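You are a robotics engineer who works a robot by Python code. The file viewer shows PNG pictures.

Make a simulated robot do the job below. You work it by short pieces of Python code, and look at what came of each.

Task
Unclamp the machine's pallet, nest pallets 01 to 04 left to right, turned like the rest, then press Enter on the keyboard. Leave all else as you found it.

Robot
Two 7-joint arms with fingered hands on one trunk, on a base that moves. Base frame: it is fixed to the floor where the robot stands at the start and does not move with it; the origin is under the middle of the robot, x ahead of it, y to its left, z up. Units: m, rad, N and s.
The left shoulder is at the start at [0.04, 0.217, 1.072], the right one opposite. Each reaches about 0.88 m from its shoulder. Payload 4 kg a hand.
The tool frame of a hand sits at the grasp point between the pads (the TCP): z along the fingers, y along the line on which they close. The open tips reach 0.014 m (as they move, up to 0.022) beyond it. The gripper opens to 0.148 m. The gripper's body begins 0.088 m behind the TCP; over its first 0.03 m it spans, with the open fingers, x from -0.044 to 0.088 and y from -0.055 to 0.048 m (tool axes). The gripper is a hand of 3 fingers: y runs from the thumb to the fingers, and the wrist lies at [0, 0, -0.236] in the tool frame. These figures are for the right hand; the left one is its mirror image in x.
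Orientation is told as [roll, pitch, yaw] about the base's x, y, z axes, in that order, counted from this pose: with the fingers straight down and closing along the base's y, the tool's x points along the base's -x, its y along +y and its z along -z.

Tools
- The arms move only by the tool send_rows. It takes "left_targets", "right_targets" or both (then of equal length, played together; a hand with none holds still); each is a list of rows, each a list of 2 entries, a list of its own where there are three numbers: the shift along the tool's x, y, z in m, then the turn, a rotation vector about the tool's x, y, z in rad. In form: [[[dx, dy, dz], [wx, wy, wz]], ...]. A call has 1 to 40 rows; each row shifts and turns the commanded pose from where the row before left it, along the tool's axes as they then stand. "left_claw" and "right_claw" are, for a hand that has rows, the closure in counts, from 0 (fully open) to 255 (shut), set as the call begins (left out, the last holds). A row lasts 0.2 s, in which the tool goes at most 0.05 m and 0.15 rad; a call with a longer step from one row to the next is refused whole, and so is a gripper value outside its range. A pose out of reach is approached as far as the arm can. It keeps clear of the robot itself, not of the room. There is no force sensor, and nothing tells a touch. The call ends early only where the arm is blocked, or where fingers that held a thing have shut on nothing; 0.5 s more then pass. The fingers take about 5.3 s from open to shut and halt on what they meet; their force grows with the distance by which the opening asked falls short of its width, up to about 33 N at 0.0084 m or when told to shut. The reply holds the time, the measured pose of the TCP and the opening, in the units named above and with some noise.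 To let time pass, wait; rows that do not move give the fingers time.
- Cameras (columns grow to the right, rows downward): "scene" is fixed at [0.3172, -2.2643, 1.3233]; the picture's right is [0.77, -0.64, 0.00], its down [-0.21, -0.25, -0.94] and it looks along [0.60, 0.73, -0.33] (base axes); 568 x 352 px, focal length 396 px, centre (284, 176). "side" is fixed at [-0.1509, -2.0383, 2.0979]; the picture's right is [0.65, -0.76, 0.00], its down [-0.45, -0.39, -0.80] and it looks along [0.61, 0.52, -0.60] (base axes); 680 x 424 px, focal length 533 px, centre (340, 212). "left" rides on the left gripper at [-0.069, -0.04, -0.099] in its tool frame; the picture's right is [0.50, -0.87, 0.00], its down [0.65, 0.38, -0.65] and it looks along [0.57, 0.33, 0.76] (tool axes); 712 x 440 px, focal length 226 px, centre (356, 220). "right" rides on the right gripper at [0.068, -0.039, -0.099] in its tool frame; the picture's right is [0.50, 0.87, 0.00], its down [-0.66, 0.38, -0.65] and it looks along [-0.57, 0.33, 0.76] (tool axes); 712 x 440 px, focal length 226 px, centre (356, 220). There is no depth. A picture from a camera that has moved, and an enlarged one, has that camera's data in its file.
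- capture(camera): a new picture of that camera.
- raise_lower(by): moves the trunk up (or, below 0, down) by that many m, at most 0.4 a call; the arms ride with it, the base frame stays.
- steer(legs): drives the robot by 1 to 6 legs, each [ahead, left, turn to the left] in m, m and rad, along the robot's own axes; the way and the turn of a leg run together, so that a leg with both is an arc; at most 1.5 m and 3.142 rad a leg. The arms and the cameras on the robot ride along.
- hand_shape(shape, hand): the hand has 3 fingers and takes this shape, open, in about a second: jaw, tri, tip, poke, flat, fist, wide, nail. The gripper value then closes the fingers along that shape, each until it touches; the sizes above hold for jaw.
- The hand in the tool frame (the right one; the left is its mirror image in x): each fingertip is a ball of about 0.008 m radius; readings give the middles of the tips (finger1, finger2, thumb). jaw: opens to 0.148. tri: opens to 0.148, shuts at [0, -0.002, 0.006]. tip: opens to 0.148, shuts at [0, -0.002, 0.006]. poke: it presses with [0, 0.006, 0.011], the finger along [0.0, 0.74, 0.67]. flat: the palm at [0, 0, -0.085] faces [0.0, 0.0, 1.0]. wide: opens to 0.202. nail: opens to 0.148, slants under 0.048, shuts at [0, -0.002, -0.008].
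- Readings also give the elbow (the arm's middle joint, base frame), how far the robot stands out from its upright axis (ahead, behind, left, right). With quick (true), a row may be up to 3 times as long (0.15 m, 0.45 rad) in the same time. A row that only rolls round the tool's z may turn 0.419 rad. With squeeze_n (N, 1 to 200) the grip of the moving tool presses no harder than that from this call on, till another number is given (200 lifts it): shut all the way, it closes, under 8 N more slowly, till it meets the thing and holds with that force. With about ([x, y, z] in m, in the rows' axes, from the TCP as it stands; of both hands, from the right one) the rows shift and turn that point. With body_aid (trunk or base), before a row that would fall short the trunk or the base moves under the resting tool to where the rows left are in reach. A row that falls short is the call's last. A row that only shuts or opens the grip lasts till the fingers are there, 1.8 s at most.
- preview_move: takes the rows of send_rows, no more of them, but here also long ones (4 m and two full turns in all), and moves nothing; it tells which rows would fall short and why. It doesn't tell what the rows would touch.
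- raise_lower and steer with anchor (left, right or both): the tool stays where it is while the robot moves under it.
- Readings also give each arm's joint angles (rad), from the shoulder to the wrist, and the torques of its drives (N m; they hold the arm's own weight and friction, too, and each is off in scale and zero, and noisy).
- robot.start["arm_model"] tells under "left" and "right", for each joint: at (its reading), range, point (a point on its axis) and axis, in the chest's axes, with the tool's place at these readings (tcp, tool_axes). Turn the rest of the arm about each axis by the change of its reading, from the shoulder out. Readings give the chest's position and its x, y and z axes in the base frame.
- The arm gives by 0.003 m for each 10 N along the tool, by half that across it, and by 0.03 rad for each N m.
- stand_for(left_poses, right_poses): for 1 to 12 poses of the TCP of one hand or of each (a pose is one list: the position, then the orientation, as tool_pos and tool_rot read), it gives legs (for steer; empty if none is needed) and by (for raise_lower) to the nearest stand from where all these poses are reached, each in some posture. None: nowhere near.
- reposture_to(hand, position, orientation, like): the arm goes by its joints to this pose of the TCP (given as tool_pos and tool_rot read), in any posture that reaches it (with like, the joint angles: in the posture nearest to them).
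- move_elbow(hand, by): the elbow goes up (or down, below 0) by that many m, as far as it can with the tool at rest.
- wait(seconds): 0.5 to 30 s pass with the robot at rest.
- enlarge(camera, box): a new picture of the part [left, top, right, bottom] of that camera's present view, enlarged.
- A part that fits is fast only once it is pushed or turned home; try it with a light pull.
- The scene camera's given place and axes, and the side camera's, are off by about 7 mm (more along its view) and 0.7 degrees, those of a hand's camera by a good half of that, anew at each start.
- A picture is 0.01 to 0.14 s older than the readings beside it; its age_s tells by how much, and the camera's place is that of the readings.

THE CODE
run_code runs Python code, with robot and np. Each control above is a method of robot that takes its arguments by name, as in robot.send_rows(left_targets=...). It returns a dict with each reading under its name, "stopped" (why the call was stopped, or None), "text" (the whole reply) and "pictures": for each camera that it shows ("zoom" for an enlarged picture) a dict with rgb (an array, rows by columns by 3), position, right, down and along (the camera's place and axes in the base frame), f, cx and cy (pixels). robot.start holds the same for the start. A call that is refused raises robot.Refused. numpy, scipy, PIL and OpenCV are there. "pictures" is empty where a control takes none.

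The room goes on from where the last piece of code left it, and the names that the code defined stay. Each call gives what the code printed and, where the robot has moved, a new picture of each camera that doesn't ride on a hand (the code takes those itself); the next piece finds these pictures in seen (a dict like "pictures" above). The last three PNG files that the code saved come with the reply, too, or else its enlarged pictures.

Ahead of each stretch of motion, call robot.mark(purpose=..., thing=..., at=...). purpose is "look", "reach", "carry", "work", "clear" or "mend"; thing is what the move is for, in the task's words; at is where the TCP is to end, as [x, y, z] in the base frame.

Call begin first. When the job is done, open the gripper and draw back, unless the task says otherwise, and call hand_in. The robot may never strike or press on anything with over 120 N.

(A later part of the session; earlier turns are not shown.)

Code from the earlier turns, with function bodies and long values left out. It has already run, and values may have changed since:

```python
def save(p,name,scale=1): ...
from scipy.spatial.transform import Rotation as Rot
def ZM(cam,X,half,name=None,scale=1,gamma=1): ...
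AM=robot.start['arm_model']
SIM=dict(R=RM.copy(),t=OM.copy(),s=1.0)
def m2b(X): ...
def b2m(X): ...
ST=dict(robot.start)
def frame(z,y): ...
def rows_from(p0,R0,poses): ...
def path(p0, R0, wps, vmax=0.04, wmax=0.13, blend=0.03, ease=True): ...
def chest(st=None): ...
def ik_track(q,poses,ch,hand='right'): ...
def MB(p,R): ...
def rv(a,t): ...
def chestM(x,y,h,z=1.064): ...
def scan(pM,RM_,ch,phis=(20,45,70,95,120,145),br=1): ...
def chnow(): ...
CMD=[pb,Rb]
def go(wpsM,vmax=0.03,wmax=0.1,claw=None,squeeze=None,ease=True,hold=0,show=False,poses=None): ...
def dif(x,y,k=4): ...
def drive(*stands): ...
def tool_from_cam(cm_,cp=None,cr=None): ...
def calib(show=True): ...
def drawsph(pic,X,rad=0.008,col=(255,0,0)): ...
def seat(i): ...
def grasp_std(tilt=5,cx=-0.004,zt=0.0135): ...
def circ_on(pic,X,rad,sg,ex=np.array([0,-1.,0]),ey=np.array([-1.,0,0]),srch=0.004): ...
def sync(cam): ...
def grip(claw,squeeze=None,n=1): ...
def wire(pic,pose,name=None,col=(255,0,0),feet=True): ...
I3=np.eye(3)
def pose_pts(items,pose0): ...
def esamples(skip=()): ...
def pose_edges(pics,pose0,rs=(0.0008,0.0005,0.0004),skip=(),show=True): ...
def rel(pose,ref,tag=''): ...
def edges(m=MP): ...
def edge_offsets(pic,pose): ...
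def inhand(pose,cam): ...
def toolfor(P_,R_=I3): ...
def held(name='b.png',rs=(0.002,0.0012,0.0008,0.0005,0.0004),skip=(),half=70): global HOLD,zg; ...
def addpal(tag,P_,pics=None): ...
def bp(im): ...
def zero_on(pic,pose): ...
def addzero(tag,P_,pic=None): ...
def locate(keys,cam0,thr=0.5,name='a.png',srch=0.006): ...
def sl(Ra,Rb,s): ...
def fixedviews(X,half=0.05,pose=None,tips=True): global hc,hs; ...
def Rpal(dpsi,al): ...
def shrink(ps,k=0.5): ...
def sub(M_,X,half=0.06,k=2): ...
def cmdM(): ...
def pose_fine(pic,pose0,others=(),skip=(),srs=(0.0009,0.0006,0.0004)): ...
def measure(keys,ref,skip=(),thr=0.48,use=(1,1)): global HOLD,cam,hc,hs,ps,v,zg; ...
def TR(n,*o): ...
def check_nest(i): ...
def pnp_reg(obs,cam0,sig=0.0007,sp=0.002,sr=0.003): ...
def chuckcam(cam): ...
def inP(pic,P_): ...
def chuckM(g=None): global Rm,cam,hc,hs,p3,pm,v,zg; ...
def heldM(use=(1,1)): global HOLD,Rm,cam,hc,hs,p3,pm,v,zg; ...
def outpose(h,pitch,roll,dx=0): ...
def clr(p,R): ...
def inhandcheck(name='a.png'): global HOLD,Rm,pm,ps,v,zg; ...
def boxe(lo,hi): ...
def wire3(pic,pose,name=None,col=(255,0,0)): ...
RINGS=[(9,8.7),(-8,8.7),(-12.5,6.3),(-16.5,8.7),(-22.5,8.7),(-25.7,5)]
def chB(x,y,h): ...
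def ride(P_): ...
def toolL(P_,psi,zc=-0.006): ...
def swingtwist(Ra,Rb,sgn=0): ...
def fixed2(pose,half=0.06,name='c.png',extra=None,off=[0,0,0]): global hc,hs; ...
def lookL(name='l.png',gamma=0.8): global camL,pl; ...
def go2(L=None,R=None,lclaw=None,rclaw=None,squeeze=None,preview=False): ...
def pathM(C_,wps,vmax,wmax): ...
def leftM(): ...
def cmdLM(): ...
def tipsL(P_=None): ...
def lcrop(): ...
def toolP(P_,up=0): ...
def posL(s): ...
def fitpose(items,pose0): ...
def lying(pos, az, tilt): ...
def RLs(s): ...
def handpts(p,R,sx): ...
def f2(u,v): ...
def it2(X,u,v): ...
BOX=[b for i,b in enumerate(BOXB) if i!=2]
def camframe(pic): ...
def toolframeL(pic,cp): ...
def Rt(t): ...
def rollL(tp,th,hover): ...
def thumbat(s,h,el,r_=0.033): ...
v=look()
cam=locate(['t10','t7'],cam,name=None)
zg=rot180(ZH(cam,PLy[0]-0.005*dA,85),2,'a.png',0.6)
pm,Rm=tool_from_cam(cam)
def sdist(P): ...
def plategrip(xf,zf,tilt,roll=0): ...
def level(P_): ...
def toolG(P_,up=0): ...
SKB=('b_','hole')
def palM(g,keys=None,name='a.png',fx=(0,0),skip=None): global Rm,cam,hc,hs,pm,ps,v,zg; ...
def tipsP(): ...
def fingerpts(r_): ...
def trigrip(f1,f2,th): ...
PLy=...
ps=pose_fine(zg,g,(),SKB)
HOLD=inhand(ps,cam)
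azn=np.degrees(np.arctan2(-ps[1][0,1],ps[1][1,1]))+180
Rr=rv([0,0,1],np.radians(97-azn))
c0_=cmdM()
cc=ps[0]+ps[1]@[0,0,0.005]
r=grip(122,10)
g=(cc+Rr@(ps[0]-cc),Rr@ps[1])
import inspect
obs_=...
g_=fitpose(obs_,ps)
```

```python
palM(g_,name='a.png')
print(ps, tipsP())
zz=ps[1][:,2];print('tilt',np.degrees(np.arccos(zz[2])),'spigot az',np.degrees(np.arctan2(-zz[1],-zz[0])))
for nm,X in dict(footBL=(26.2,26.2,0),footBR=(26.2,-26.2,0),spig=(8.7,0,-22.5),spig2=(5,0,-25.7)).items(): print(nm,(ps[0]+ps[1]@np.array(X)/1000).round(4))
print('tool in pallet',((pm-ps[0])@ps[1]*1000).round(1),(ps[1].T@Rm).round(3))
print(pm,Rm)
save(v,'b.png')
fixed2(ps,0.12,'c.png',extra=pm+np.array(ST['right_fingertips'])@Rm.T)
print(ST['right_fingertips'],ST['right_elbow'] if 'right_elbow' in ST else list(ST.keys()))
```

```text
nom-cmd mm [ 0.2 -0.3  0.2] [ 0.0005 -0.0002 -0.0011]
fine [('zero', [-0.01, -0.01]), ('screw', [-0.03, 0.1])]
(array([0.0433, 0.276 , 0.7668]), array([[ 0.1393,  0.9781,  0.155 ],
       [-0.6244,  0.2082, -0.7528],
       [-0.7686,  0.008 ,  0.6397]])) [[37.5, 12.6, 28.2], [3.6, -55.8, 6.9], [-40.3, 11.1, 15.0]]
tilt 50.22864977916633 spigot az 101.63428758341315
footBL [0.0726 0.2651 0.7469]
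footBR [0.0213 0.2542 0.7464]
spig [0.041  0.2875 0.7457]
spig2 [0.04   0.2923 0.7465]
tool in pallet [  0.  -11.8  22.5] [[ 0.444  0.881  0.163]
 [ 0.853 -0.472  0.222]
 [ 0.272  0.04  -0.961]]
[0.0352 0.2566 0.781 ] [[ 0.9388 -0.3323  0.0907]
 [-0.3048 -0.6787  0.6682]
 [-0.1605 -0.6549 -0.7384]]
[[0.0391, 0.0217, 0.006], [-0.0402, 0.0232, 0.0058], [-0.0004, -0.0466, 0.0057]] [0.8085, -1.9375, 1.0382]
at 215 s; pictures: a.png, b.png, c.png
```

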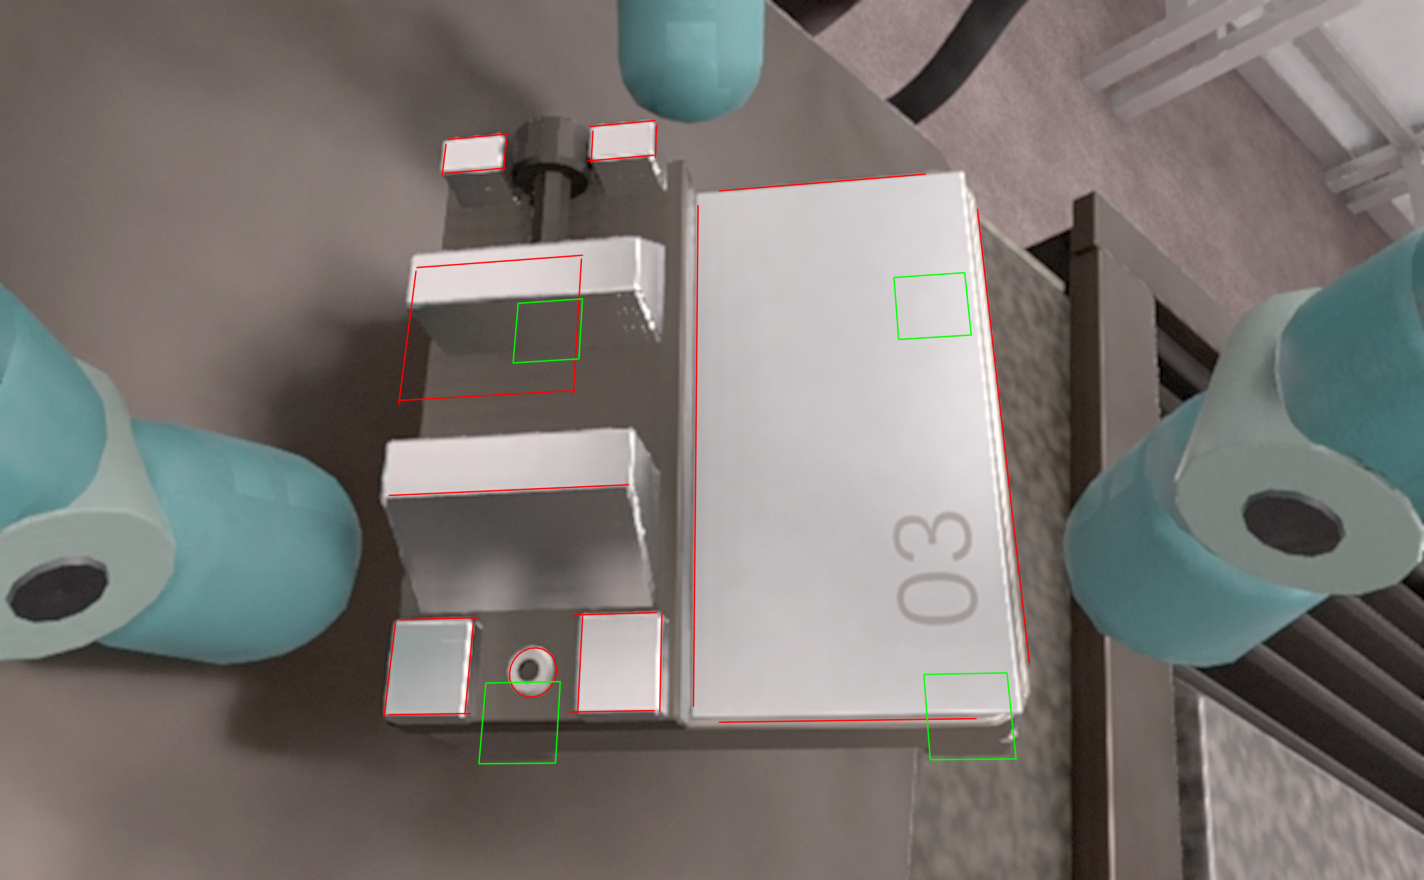

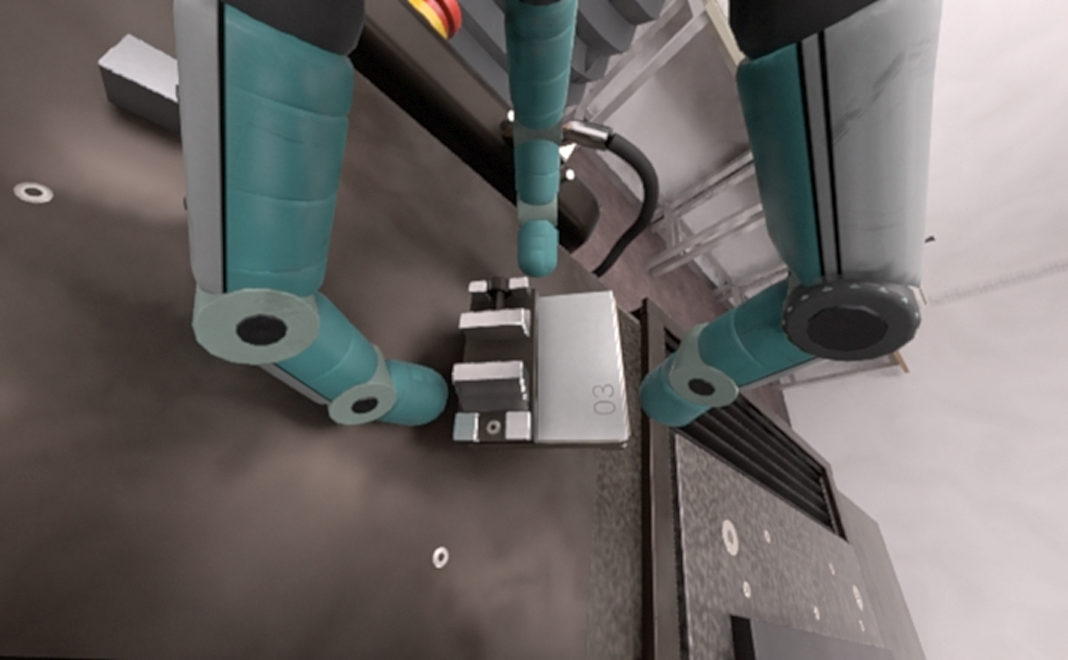

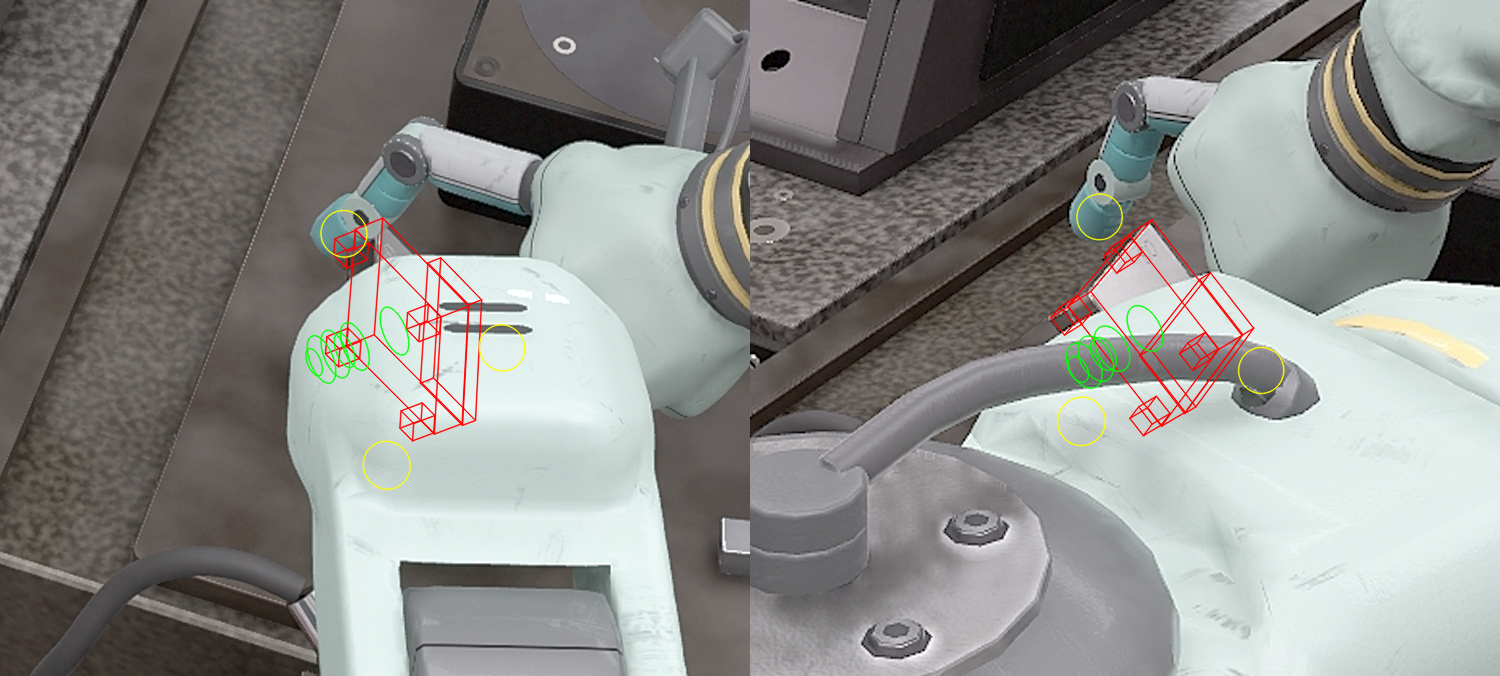

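```python
P3=(ps[0].copy(),ps[1].copy())
g3v,G3=plategrip(15,16.5,6)
print(g3v,G3)
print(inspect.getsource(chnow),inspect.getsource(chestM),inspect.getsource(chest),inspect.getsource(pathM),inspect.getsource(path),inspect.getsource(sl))
pT,RT=toolG(P3);print(pT,RT)
q0=ST['right_joint angles'];print(q0)
ch=chnow()
wps=[(pm+P3[1]@[0,0,0.0],Rm),toolG(P3,0.028),toolG(P3)]
for o in ik_track(q0,[MB(*w) for w in wps],ch): print(o[0].round(2),round(o[1],3),o[2].round(3))
print(AM['right']['range'])
print(HOLD)
```

```text
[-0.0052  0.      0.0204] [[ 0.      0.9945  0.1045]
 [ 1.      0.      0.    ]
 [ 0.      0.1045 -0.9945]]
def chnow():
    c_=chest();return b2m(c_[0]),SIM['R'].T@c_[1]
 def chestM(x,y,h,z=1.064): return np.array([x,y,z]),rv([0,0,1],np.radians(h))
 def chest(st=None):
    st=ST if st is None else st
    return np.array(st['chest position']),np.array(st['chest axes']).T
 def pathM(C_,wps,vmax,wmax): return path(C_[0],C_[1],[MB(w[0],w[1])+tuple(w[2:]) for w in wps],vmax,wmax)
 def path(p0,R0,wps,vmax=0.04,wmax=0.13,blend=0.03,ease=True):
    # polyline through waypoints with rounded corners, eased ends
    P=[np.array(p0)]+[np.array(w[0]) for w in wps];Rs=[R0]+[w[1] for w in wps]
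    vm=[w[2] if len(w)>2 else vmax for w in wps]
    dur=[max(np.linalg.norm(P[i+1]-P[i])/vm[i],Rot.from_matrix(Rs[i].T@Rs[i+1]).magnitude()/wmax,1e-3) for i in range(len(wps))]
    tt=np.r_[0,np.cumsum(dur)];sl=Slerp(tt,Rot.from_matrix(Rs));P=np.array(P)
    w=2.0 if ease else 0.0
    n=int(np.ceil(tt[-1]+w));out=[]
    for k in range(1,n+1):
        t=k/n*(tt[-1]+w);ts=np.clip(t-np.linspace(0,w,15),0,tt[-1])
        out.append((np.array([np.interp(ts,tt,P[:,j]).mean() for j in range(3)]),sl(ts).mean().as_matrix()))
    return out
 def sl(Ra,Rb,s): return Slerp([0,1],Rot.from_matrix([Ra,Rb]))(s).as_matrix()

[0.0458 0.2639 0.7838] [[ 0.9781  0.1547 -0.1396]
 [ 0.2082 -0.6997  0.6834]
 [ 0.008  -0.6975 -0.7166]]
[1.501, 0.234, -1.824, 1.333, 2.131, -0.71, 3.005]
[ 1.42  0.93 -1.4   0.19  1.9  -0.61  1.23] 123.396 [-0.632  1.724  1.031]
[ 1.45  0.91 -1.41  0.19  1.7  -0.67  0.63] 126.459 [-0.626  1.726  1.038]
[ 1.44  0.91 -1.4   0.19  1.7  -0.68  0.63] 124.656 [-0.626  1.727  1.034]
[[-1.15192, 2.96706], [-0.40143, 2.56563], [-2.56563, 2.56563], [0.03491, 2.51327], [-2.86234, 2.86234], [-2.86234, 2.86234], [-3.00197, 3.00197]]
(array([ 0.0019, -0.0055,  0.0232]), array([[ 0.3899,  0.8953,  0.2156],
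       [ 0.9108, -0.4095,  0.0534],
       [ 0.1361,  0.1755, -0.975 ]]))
at 215 s; pictures: none, as the robot has not moved
```

```python
chb=chest()
for o in ik_track(q0,[MB(*w) for w in wps],chb): print(o[0].round(2),round(o[1],3),o[2].round(3))
print(chnow())
scan(*toolG(P3),chnow(),phis=(20,45,70,95,120,145))
scan(*toolG(P3),chnow(),phis=(20,45,70,95,120,145),br=-1)
print(b2m(np.array(ST['right_elbow'])))
```

```text
[ 1.49  0.22 -1.81  1.3   2.15 -0.73  2.99] 0.001 [-0.137 -0.126  1.031]
[ 1.39  0.12 -1.53  0.89  2.5  -1.31  2.29] 0.014 [-0.137 -0.089  1.002]
[ 1.36  0.07 -1.53  0.84  2.48 -1.28  2.27] 0.001 [-0.139 -0.07   0.992]
(array([-0.5354,  0.1443,  1.0662]), array([[ 1.    , -0.0022,  0.0037],
       [ 0.0022,  1.    ,  0.0012],
       [-0.0037, -0.0012,  1.    ]]))
   20 ('0.10', [1.04, -0.16, -0.4, 0.82, -2.77, 1.97, -1.89], [-0.18, -0.0, 0.91], '0.615')
   45 ('0.36', [1.13, -0.04, -0.8, 0.82, -2.26, 1.72, -1.7], [-0.16, -0.04, 0.93], '0.615')
   70 ('0.44', [1.25, 0.04, -1.21, 0.82, -1.76, 1.46, -1.61], [-0.15, -0.06, 0.96], '0.615')
   95 ('0.46', [1.4, 0.06, -1.63, 0.82, -1.26, 1.24, -1.62], [-0.14, -0.07, 1.0], '0.615')
   120 ('0.42', [1.54, 0.02, -2.04, 0.82, -0.72, 1.1, -1.75], [-0.13, -0.05, 1.04], '0.615')
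   145 ('0.11', [1.66, -0.07, -2.45, 0.82, -0.17, 1.06, -1.98], [-0.14, -0.03, 1.08], '0.615')
   20 ('0.24', [1.04, -0.16, -0.4, 0.82, 1.67, -1.97, 2.54], [-0.18, -0.0, 0.91], '0.615')
   45 ('0.36', [1.13, -0.04, -0.8, 0.82, 1.93, -1.72, 2.49], [-0.16, -0.04, 0.93], '0.615')
   70 ('0.44', [1.25, 0.04, -1.21, 0.82, 2.22, -1.46, 2.38], [-0.15, -0.06, 0.96], '0.615')
   95 ('0.29', [1.4, 0.06, -1.63, 0.82, 2.57, -1.24, 2.21], [-0.14, -0.07, 1.0], '0.615')
   120 ('-0.15', [1.54, 0.02, -2.04, 0.82, 3.02, -1.1, 1.98], [-0.13, -0.05, 1.04], '0.615')
   145 ('0.11', [1.66, -0.07, -2.45, 0.82, -2.74, -1.06, 1.73], [-0.14, -0.03, 1.08], '0.615')
[-0.136  -0.131   1.0328]
at 215 s; pictures: none, as the robot has not moved
```

```python
BOXF=BOX+[([3.5,-18,26.3],[24.3,18,37.2]),([2,-27.2,26.3],[26,27.2,33])]
def clr(pM,RM_,P_,tips):
    out=[]
    for t_ in tips:
        w_=pM+RM_@np.array(t_);x=(w_-P_[0])@P_[1]*1000
        d=min(np.linalg.norm(np.maximum(np.maximum(np.array(a)-x,x-np.array(b)),0)) for a,b in BOXF)-8
        out.append((round(d,1),round((w_[2]-0.7455)*1000-8,1)))
    return out
wps=[(pm+P3[1]@[0,0.001,0.017],Rm),toolG(P3,0.02),toolG(P3)]
pp=path(CMD[0],CMD[1],[MB(*w) for w in wps],0.012,0.1)
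print(len(pp))
for p_,R_ in pp: print(clr(b2m(p_),SIM['R'].T@R_,P3,ST['right_fingertips']))
print(cmdM()[0]-pm)
```

```text
11
[(np.float64(3.5), np.float64(4.0)), (np.float64(21.4), np.float64(15.9)), (np.float64(5.7), np.float64(55.3))]
[(np.float64(4.3), np.float64(8.9)), (np.float64(20.3), np.float64(20.7)), (np.float64(6.4), np.float64(60.2))]
[(np.float64(5.2), np.float64(13.6)), (np.float64(18.9), np.float64(24.3)), (np.float64(10.0), np.float64(64.8))]
[(np.float64(3.1), np.float64(15.9)), (np.float64(17.2), np.float64(24.6)), (np.float64(12.2), np.float64(66.9))]
[(np.float64(1.8), np.float64(17.7)), (np.float64(14.9), np.float64(24.1)), (np.float64(13.8), np.float64(68.2))]
[(np.float64(0.1), np.float64(19.6)), (np.float64(12.3), np.float64(23.5)), (np.float64(15.4), np.float64(69.4))]
[(np.float64(1.3), np.float64(21.5)), (np.float64(9.3), np.float64(23.0)), (np.float64(16.7), np.float64(70.4))]
[(np.float64(2.7), np.float64(21.9)), (np.float64(6.5), np.float64(21.4)), (np.float64(17.1), np.float64(70.0))]
[(np.float64(3.8), np.float64(18.2)), (np.float64(5.1), np.float64(16.7)), (np.float64(16.4), np.float64(65.7))]
[(np.float64(3.9), np.float64(13.2)), (np.float64(5.0), np.float64(11.6)), (np.float64(16.5), np.float64(60.7))]
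[(np.float64(4.6), np.float64(11.2)), (np.float64(5.5), np.float64(9.7)), (np.float64(16.5), np.float64(58.8))]
[-0.0004  0.0004 -0.0005]
at 215 s; pictures: none, as the robot has not moved
```

```python
wps=[(pm+P3[1]@[0,0.002,0.025],Rm),toolG(P3,0.03),toolG(P3)]
pp=path(CMD[0],CMD[1],[MB(*w) for w in wps],0.012,0.1)
print(min(c_[0] for p_,R_ in pp for c_ in clr(b2m(p_),SIM['R'].T@R_,P3,ST['right_fingertips'])))
sync(cam)
robot.mark(purpose='mend',thing='pallet 03',at=m2b(toolG(P3)[0]).tolist())
go(wps,vmax=0.012,wmax=0.1,claw=122,squeeze=10)
palM(P3,name='a.png')
print(ps,tipsP());print('tool in pallet',((pm-ps[0])@ps[1]*1000).round(1),(ps[1].T@Rm).round(3))
save(v,'b.png')
```

```text
3.6
rows 13 t 218.3 stopped None err mm [-0.5 -0.4 -1.4] rot [-0.0006 -0.0004 -0.0011] q [1.374, 0.096, -1.562, 0.894, 2.482, -1.244, 2.272] gap 0.0779 tips [[0.0409, 0.0243, 0.0055], [-0.0402, 0.0232, 0.0058], [-0.0004, -0.0466, 0.0057]] tq [20.39, -1.47, 4.95, 0.95, 0.45, 0.46, 0.04]
nom-cmd mm [-0.5 -1.1 -1.3] [-0.0007  0.0022 -0.0034]
fine [('zero', [0.0, -0.0]), ('screw', [0.0, 0.01])]
(array([0.0428, 0.2754, 0.7663]), array([[ 0.1353,  0.9775,  0.162 ],
       [-0.6197,  0.2111, -0.7559],
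       [-0.7731,  0.0019,  0.6343]])) [[20.2, 40.9, 18.1], [19.0, -40.2, 17.1], [-50.3, -0.3, 9.6]]
tool in pallet [-4.6  0.  20.5] [[ 0.001  0.994  0.112]
 [ 1.    -0.002  0.007]
 [ 0.007  0.112 -0.994]]
at 218 s; pictures: scene, side, a.png, b.png
```

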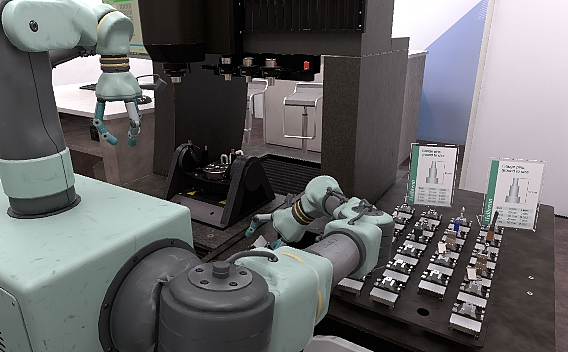

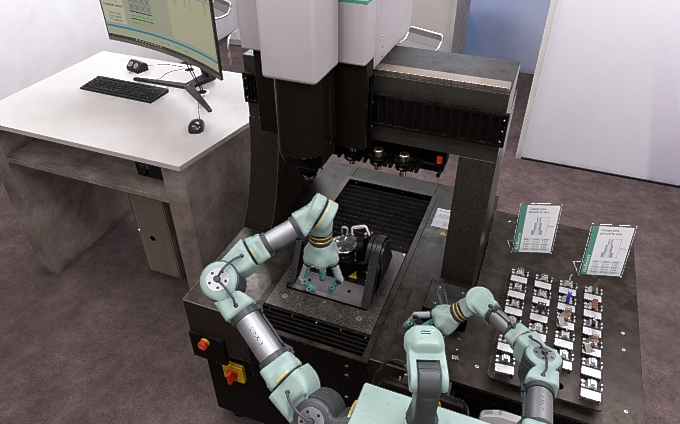

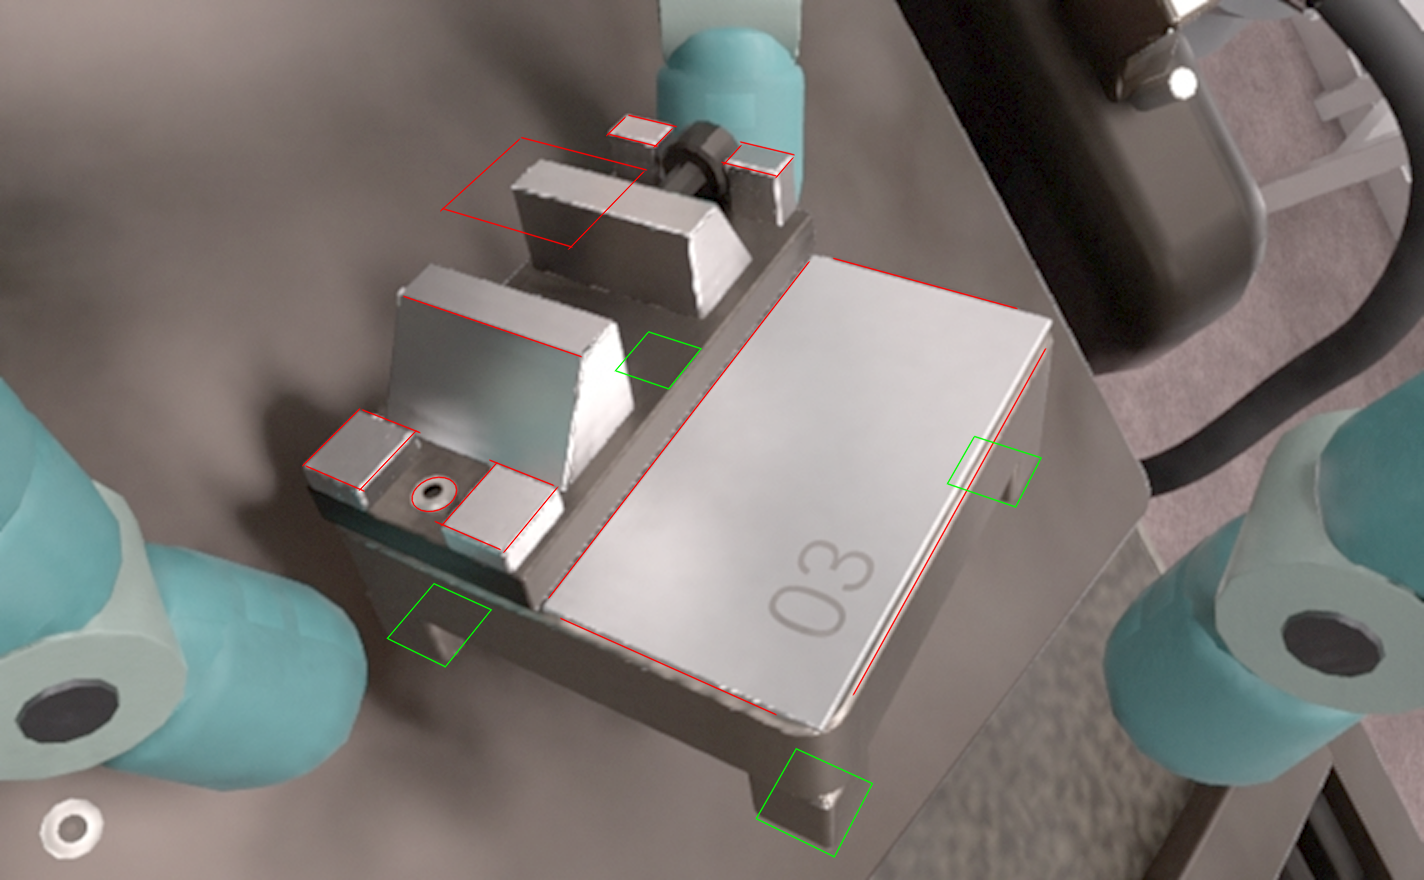

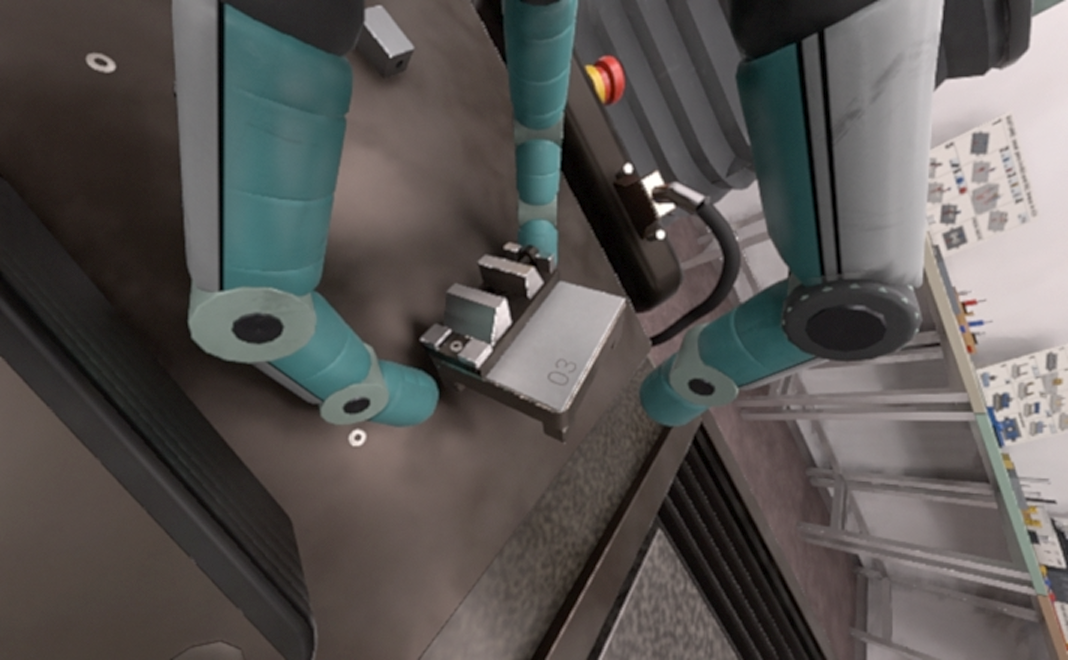

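```python
P3=(ps[0].copy(),ps[1].copy())
grip(255,10,n=2)
palM(P3,name='a.png')
print(ps,tipsP());print('tool in pallet',((pm-ps[0])@ps[1]*1000).round(1),(ps[1].T@Rm).round(3))
print('moved',((ps[0]-P3[0])*1000).round(1),np.degrees(Rot.from_matrix(ps[1]@P3[1].T).as_rotvec()).round(1))
print(ST['text'])
```

```text
rows 2 t 220.3 stopped None err mm [-1.3 -1.1 -1. ] rot [ 0.0004 -0.0002 -0.0011] q [1.374, 0.096, -1.56, 0.895, 2.482, -1.244, 2.272] gap 0.0513 tips [[0.0324, 0.0164, 0.0044], [-0.0319, 0.0169, 0.0068], [0.0001, -0.0283, 0.0049]] tq [19.58, 0.03, 4.31, 0.17, 0.16, 0.02, -0.02]
nom-cmd mm [-0.7  0.4 -0.3] [ 0.0012  0.0009 -0.0026]
fine [('zero', [0.0, -0.0]), ('screw', [-0.01, 0.01])]
(array([0.0429, 0.2758, 0.7666]), array([[ 0.1349,  0.9772,  0.1638],
       [-0.6064,  0.2122, -0.7663],
       [-0.7836,  0.004 ,  0.6212]])) [[10.7, 32.3, 17.9], [11.4, -31.9, 15.1], [-33.6, 0.2, 11.5]]
tool in pallet [-6.2 -0.  19.9] [[ 0.001  0.992  0.127]
 [ 1.    -0.002  0.007]
 [ 0.007  0.127 -0.992]]
moved [0.1 0.4 0.3] [1.  0.1 0.1]
t: 220.3
left_tool_pos: [0.5914, -1.3473, 1.0966]
left_tool_rot: [-0.001, 0.005, 0.153]
left_finger_gap: 0.0367
left_shape: jaw
left_fingertips: [[-0.0222, 0.0129, 0.0061], [0.022, 0.0135, 0.0055], [-0.0008, -0.0267, 0.0058]]
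left_joint angles: [2.423, 1.04, -1.854, 1.794, -2.023, 2.485, -1.936]
left_joint torques: [10.27, -7.06, 8.34, -2.23, 0.09, -0.03, 0.16]
left_elbow: [0.3441, -1.2591, 1.2282]
right_tool_pos: [0.8518, -1.508, 0.7889]
right_tool_rot: [-0.772, 0.008, -2.604]
right_finger_gap: 0.0513
right_shape: jaw
right_fingertips: [[0.0324, 0.0164, 0.0044], [-0.0319, 0.0169, 0.0068], [0.0001, -0.0283, 0.0049]]
right_joint angles: [1.374, 0.096, -1.56, 0.895, 2.482, -1.244, 2.272]
right_joint torques: [19.58, 0.03, 4.31, 0.17, 0.16, 0.02, -0.02]
right_elbow: [0.7915, -1.8885, 1.0026]
right joints allow a turn about the tool's z of: [0.873, -5.585]
trunk travel left (down, up): [-0.242, 0.264]
robot x, y, heading: [0.3404, -1.8102, 0.335]
stands out: [0.686, 0.276, 0.593, 0.288]
chest position: [0.3433, -1.806, 1.0723]
chest axes: [[0.9456, 0.3252, -0.0043], [-0.3252, 0.9456, -0.0019], [0.0035, 0.0032, 1.0]]
at 220 s; pictures: scene, side, a.png
```

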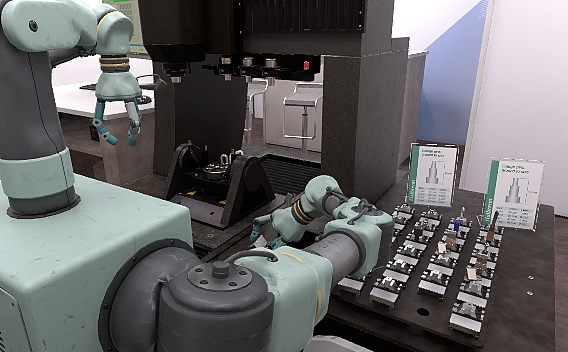

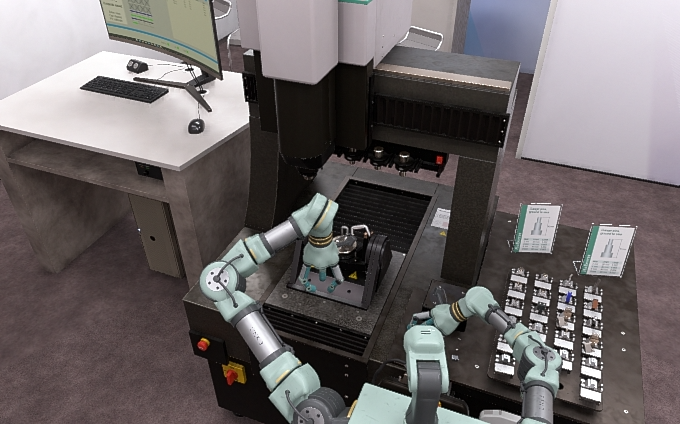

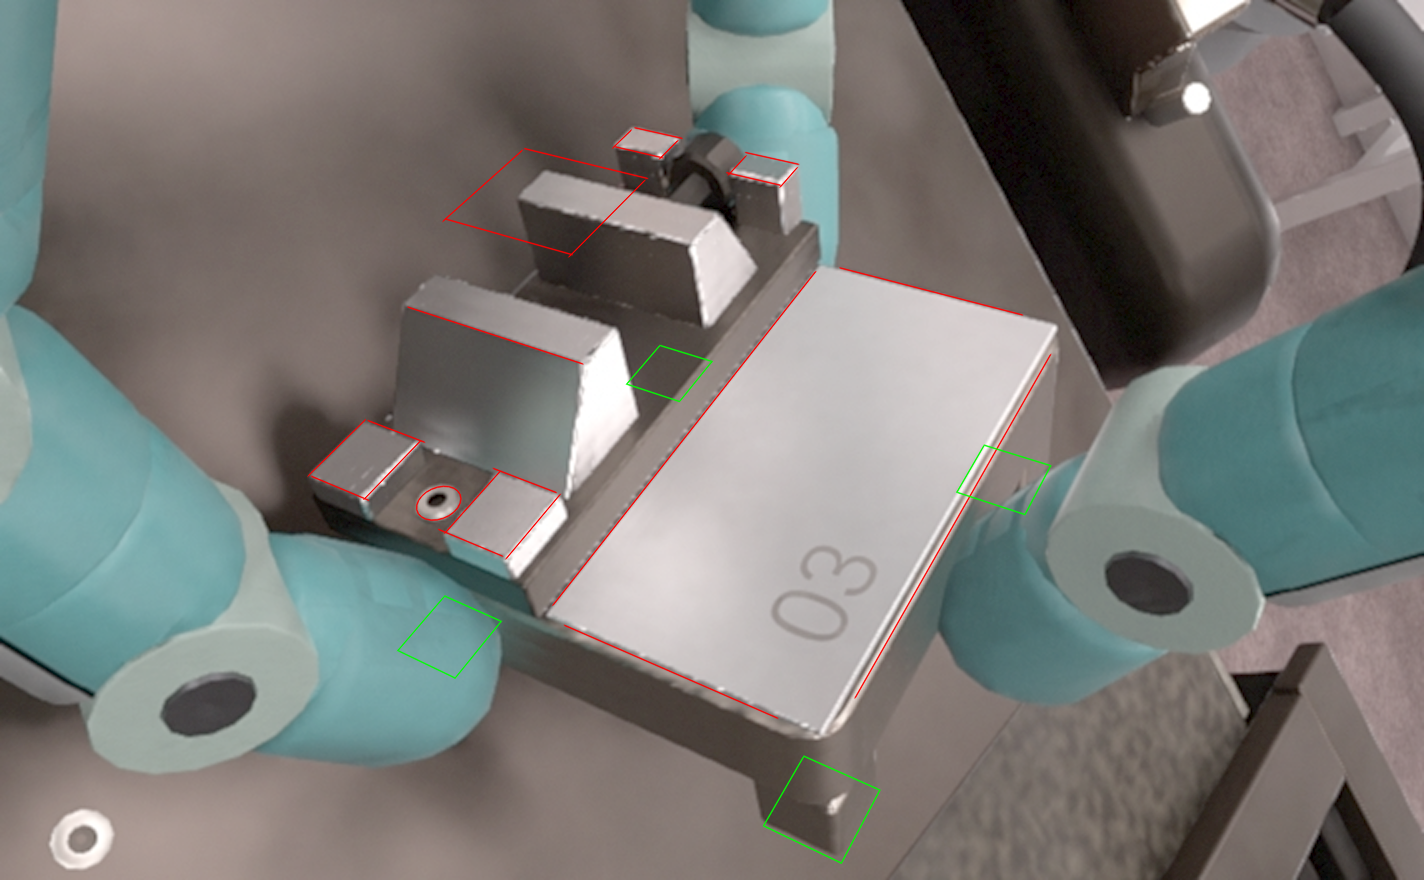

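```python
HOLD=inhand(ps,cam);P3=(ps[0].copy(),ps[1].copy())
p_,R_=cmdM()
robot.mark(purpose='carry',thing='pallet 03',at=m2b(p_+[0,0.002,0.003]).tolist())
go([(p_+[-0.0004,0.002,0.0035],R_)],vmax=0.001,claw=255,squeeze=25)
palM(None,name='a.png')
def rep():
    print(ps[0].round(4),tipsP());print('tool in pallet',((pm-ps[0])@ps[1]*1000).round(1),np.degrees(Rot.from_matrix(ps[1].T@Rm@frame([0,0,-1],[1,0,0]).T).as_rotvec()).round(1))
    lo=min((ps[0]+ps[1]@np.array([r_*np.cos(a),r_*np.sin(a),z_])/1000)[2] for z_,r_ in RINGS for a in np.linspace(0,6.28,24))
    print('spigot low',round(lo,4),'feet',[(ps[0]+ps[1]@np.array([a,b,0])*0.0262)[2].round(4) for a in (1,-1) for b in (1,-1)])
rep()
```

```text
rows 7 t 222.0 stopped None err mm [-0.9 -1.3 -1.7] rot [-0.0006 -0.0004 -0.0011] q [1.377, 0.093, -1.56, 0.895, 2.482, -1.244, 2.281] gap 0.0494 tips [[0.0321, 0.0161, 0.0047], [-0.0319, 0.0156, 0.0048], [0.0001, -0.0227, 0.004]] tq [19.76, -1.01, 4.0, 0.39, 0.2, 0.15, 0.06]
nom-cmd mm [-0.6  1.1 -2. ] [ 0.0002  0.0024 -0.0017]
fine []
[0.0437 0.2783 0.7691] [[11.8, 30.8, 16.3], [9.0, -33.1, 16.8], [-27.9, 0.3, 12.4]]
tool in pallet [-5.9 -0.6 19.2] [-0.7 -7.3 -2.1]
spigot low 0.7483 feet [np.float64(0.7496), np.float64(0.7475), np.float64(0.7906), np.float64(0.7885)]
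at 222 s; pictures: scene, side, a.png
```

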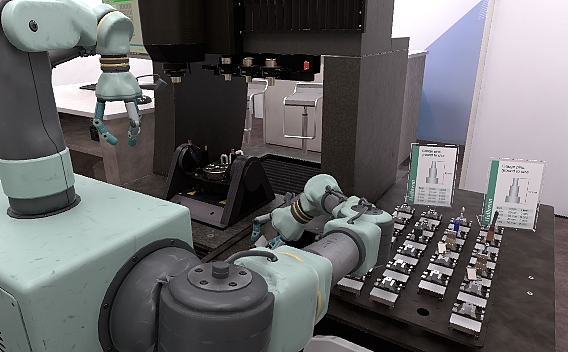

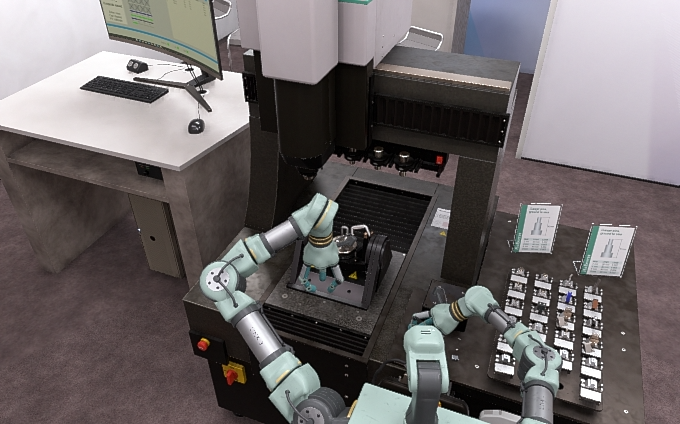

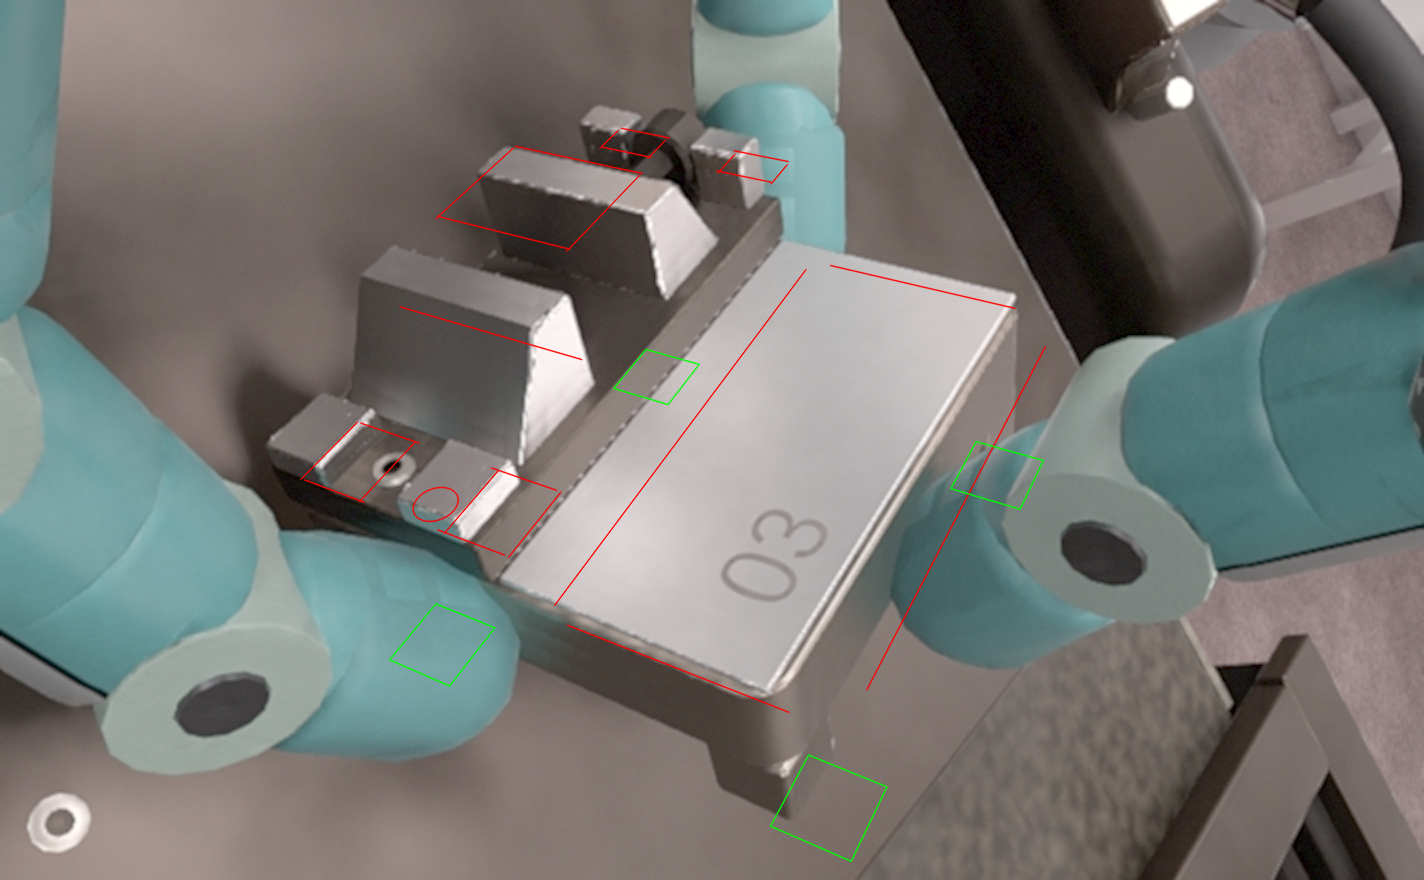

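```python
def pk(screw,vl,vr,fr,fl,zero,g=None):
    it=[(zg,X,uv) for X,uv in zip([(13.7,23.1,26.5),(1.2,26.5,20.8),(1.2,-26.5,20.8),(-25.9,-25.9,20.8),(-25.7,25.7,20.8),(-19.7,16.4,20.8)],(screw,vl,vr,fr,fl,zero)) if uv is not None]
    return fitpose(it,ps if g is None else g)
g_=pk((393,468),(499,582),(783,240),(1015,295),(767,693),(757,578))
palM(g_);rep()
```

```text
res [ 0.  2. -4.  0.  1. -4. -1.  2. -0. -3.  2.  0.]
nom-cmd mm [-0.6  1.1 -2. ] [ 0.0002  0.0024 -0.0017]
fine [('zero', [0.0, 0.0])]
[0.0435 0.2745 0.7667] [[6.0, 32.0, 15.5], [5.8, -32.0, 15.0], [-32.3, -0.1, 10.1]]
tool in pallet [-10.4  -0.2  17.5] [ 0.3 -8.7  0.2]
spigot low 0.7462 feet [np.float64(0.7458), np.float64(0.7458), np.float64(0.7876), np.float64(0.7877)]
at 222 s; pictures: a.png
```

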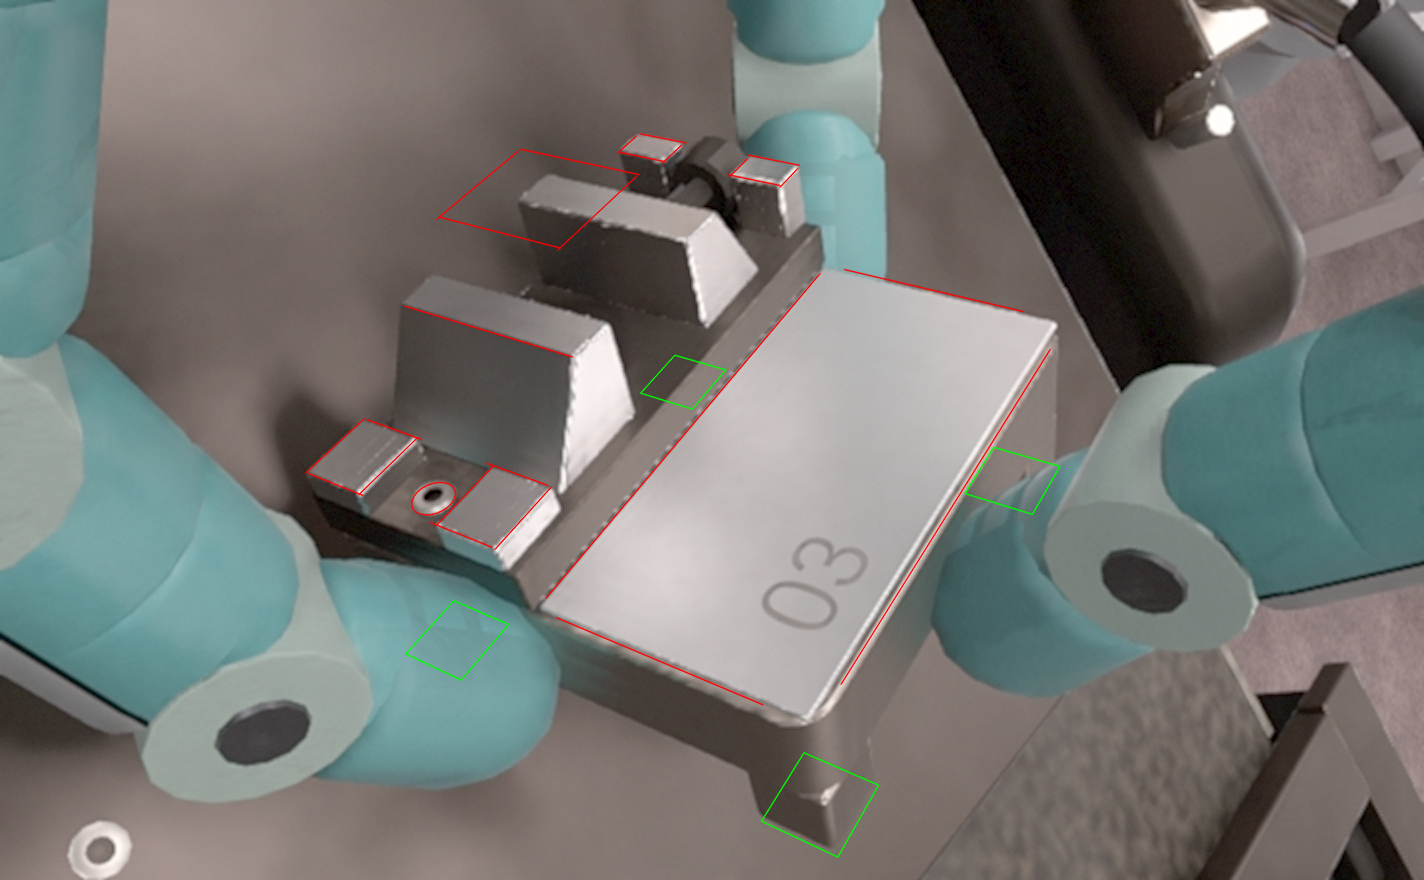

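```python
HOLD=inhand(ps,cam);sync(cam);P3=(ps[0].copy(),ps[1].copy())
RP=np.array([[r_*np.cos(a),r_*np.sin(a),z_] for z_,r_ in RINGS for a in np.linspace(0,6.28,24)]+[[26.2*a,26.2*b,0] for a in (1,-1) for b in (1,-1)])/1000
tip0=P3[0]+P3[1]@[0,0,-0.022];az0=np.arctan2(P3[1][1,2],P3[1][0,2]);tl0=np.arccos(P3[1][2,2])
Rres=(rv([0,0,1],az0)@rv([0,1,0],tl0)).T@P3[1];print(np.degrees(Rot.from_matrix(Rres).as_rotvec()))
sm=lambda s:(lambda u:u*u*(3-2*u))(np.clip(s,0,1))
poses=[];n=26
for k in range(1,n+1):
    s=k/n;a=sm(s/0.65);b=sm((s-0.25)/0.75)
    R_=rv([0,0,1],az0*(1-b))@rv([0,1,0],tl0*(1-a))@sl(Rres,I3,a)
    tp=tip0+(np.array([0.025,0.25,0])-tip0)*b
    P_=tp-R_@[0,0,-0.022];P_[2]=0.7458+0.0015*sm(s/0.2)+0.003*b-(RP@R_.T)[:,2].min()
    poses.append(MB(*toolfor(P_,R_)))
o=ik_track(ST['right_joint angles'],poses,chest())
for x in o[::5]+o[-1:]: print(x[0].round(2),round(x[1],3),x[2].round(2))
rows=rows_from(CMD[0],CMD[1],poses);print(max(np.linalg.norm(r[1]) for r in rows))
pv=robot.preview_move(right_targets=rows);print(pv['text'][:300])
```

```text
[-0.    -0.    -0.063]
[ 1.38  0.06 -1.56  0.84  2.49 -1.27  2.27] 0.001 [-0.14 -0.07  1.  ]
[ 1.5  -0.04 -1.7   0.82  2.42 -1.34  2.47] 0.0 [-0.14 -0.03  1.04]
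[ 1.56 -0.35 -1.84  0.47  2.41 -1.68  2.48] 0.004 [-0.17  0.08  1.06]
[ 1.58 -0.33 -1.82  0.75  2.15 -1.72  2.31] 0.001 [-0.16  0.07  1.06]
[ 1.58 -0.17 -1.75  1.05  2.03 -1.67  1.96] 0.0 [-0.14  0.02  1.07]
[ 1.57 -0.11 -1.71  1.14  1.98 -1.66  1.76] 0.0 [-0.14 -0.    1.06]
[ 1.57 -0.11 -1.71  1.14  1.98 -1.66  1.76] 0.0 [-0.14 -0.    1.06]
0.10976983579611518
every row is in reach
right fingertips at the last pose, as now bent (base frame): [[0.833, -1.496, 0.797], [0.854, -1.556, 0.797], [0.807, -1.539, 0.792]]
at 222 s; pictures: scene, side
```

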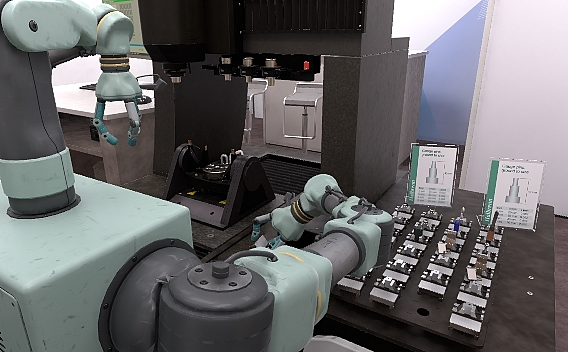

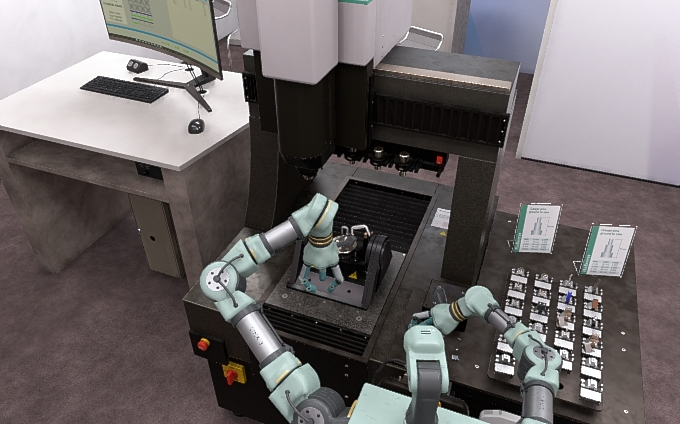

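```python
poses=[];n=26
for k in range(1,n+1):
    s=k/n;a=sm(s/0.7);b=sm((s-0.2)/0.8);c=sm((s-0.12)/0.7)
    R_=rv([0,0,1],az0*(1-b))@rv([0,1,0],tl0*(1-a))@sl(Rres,I3,a)
    tp=tip0+(np.array([0.02,0.215,0])-tip0)*c
    P_=tp-R_@[0,0,-0.022];P_[2]=0.7458+0.002*sm(s/0.2)+0.004*c-(RP@R_.T)[:,2].min()
    poses.append(MB(*toolfor(P_,R_)))
o=ik_track(ST['right_joint angles'],poses,chest())
print(np.array([x[0] for x in o]).min(0).round(2),np.array([x[0] for x in o]).max(0).round(2))
robot.mark(purpose='carry',thing='pallet 03',at=poses[-1][0].tolist())
go(None,poses=poses)
palM(None);rep();save(v,'b.png')
```

```text
[ 1.38 -0.21 -1.89  0.73  2.   -1.65  1.78] [ 1.66  0.06 -1.56  1.29  2.49 -1.27  2.49]
rows 26 t 227.5 stopped None err mm [-1.2 -0.6 -0.9] rot [-0.0017  0.0019  0.0003] q [1.634, 0.002, -1.796, 1.323, 2.004, -1.58, 1.801] gap 0.0483 tips [[0.0318, 0.0165, 0.005], [-0.0302, 0.0171, 0.0054], [0.0001, -0.0227, 0.004]] tq [20.45, 1.28, 6.68, -1.29, -0.1, -0.11, -0.06]
nom-cmd mm [-2.4  0.6  0.3] [-0.0021  0.0015 -0.0002]
fine [('zero', [0.0, 0.0]), ('screw', [0.05, 0.11])]
[0.0191 0.2161 0.7775] [[5.3, 31.6, 15.6], [5.5, -30.4, 15.5], [-33.9, 0.1, 11.2]]
tool in pallet [-11.9  -0.1  18.3] [-0.3 -8.  -0.4]
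spigot low 0.7517 feet [np.float64(0.7779), np.float64(0.7775), np.float64(0.7774), np.float64(0.777)]
at 228 s; pictures: scene, side, a.png, b.png
```

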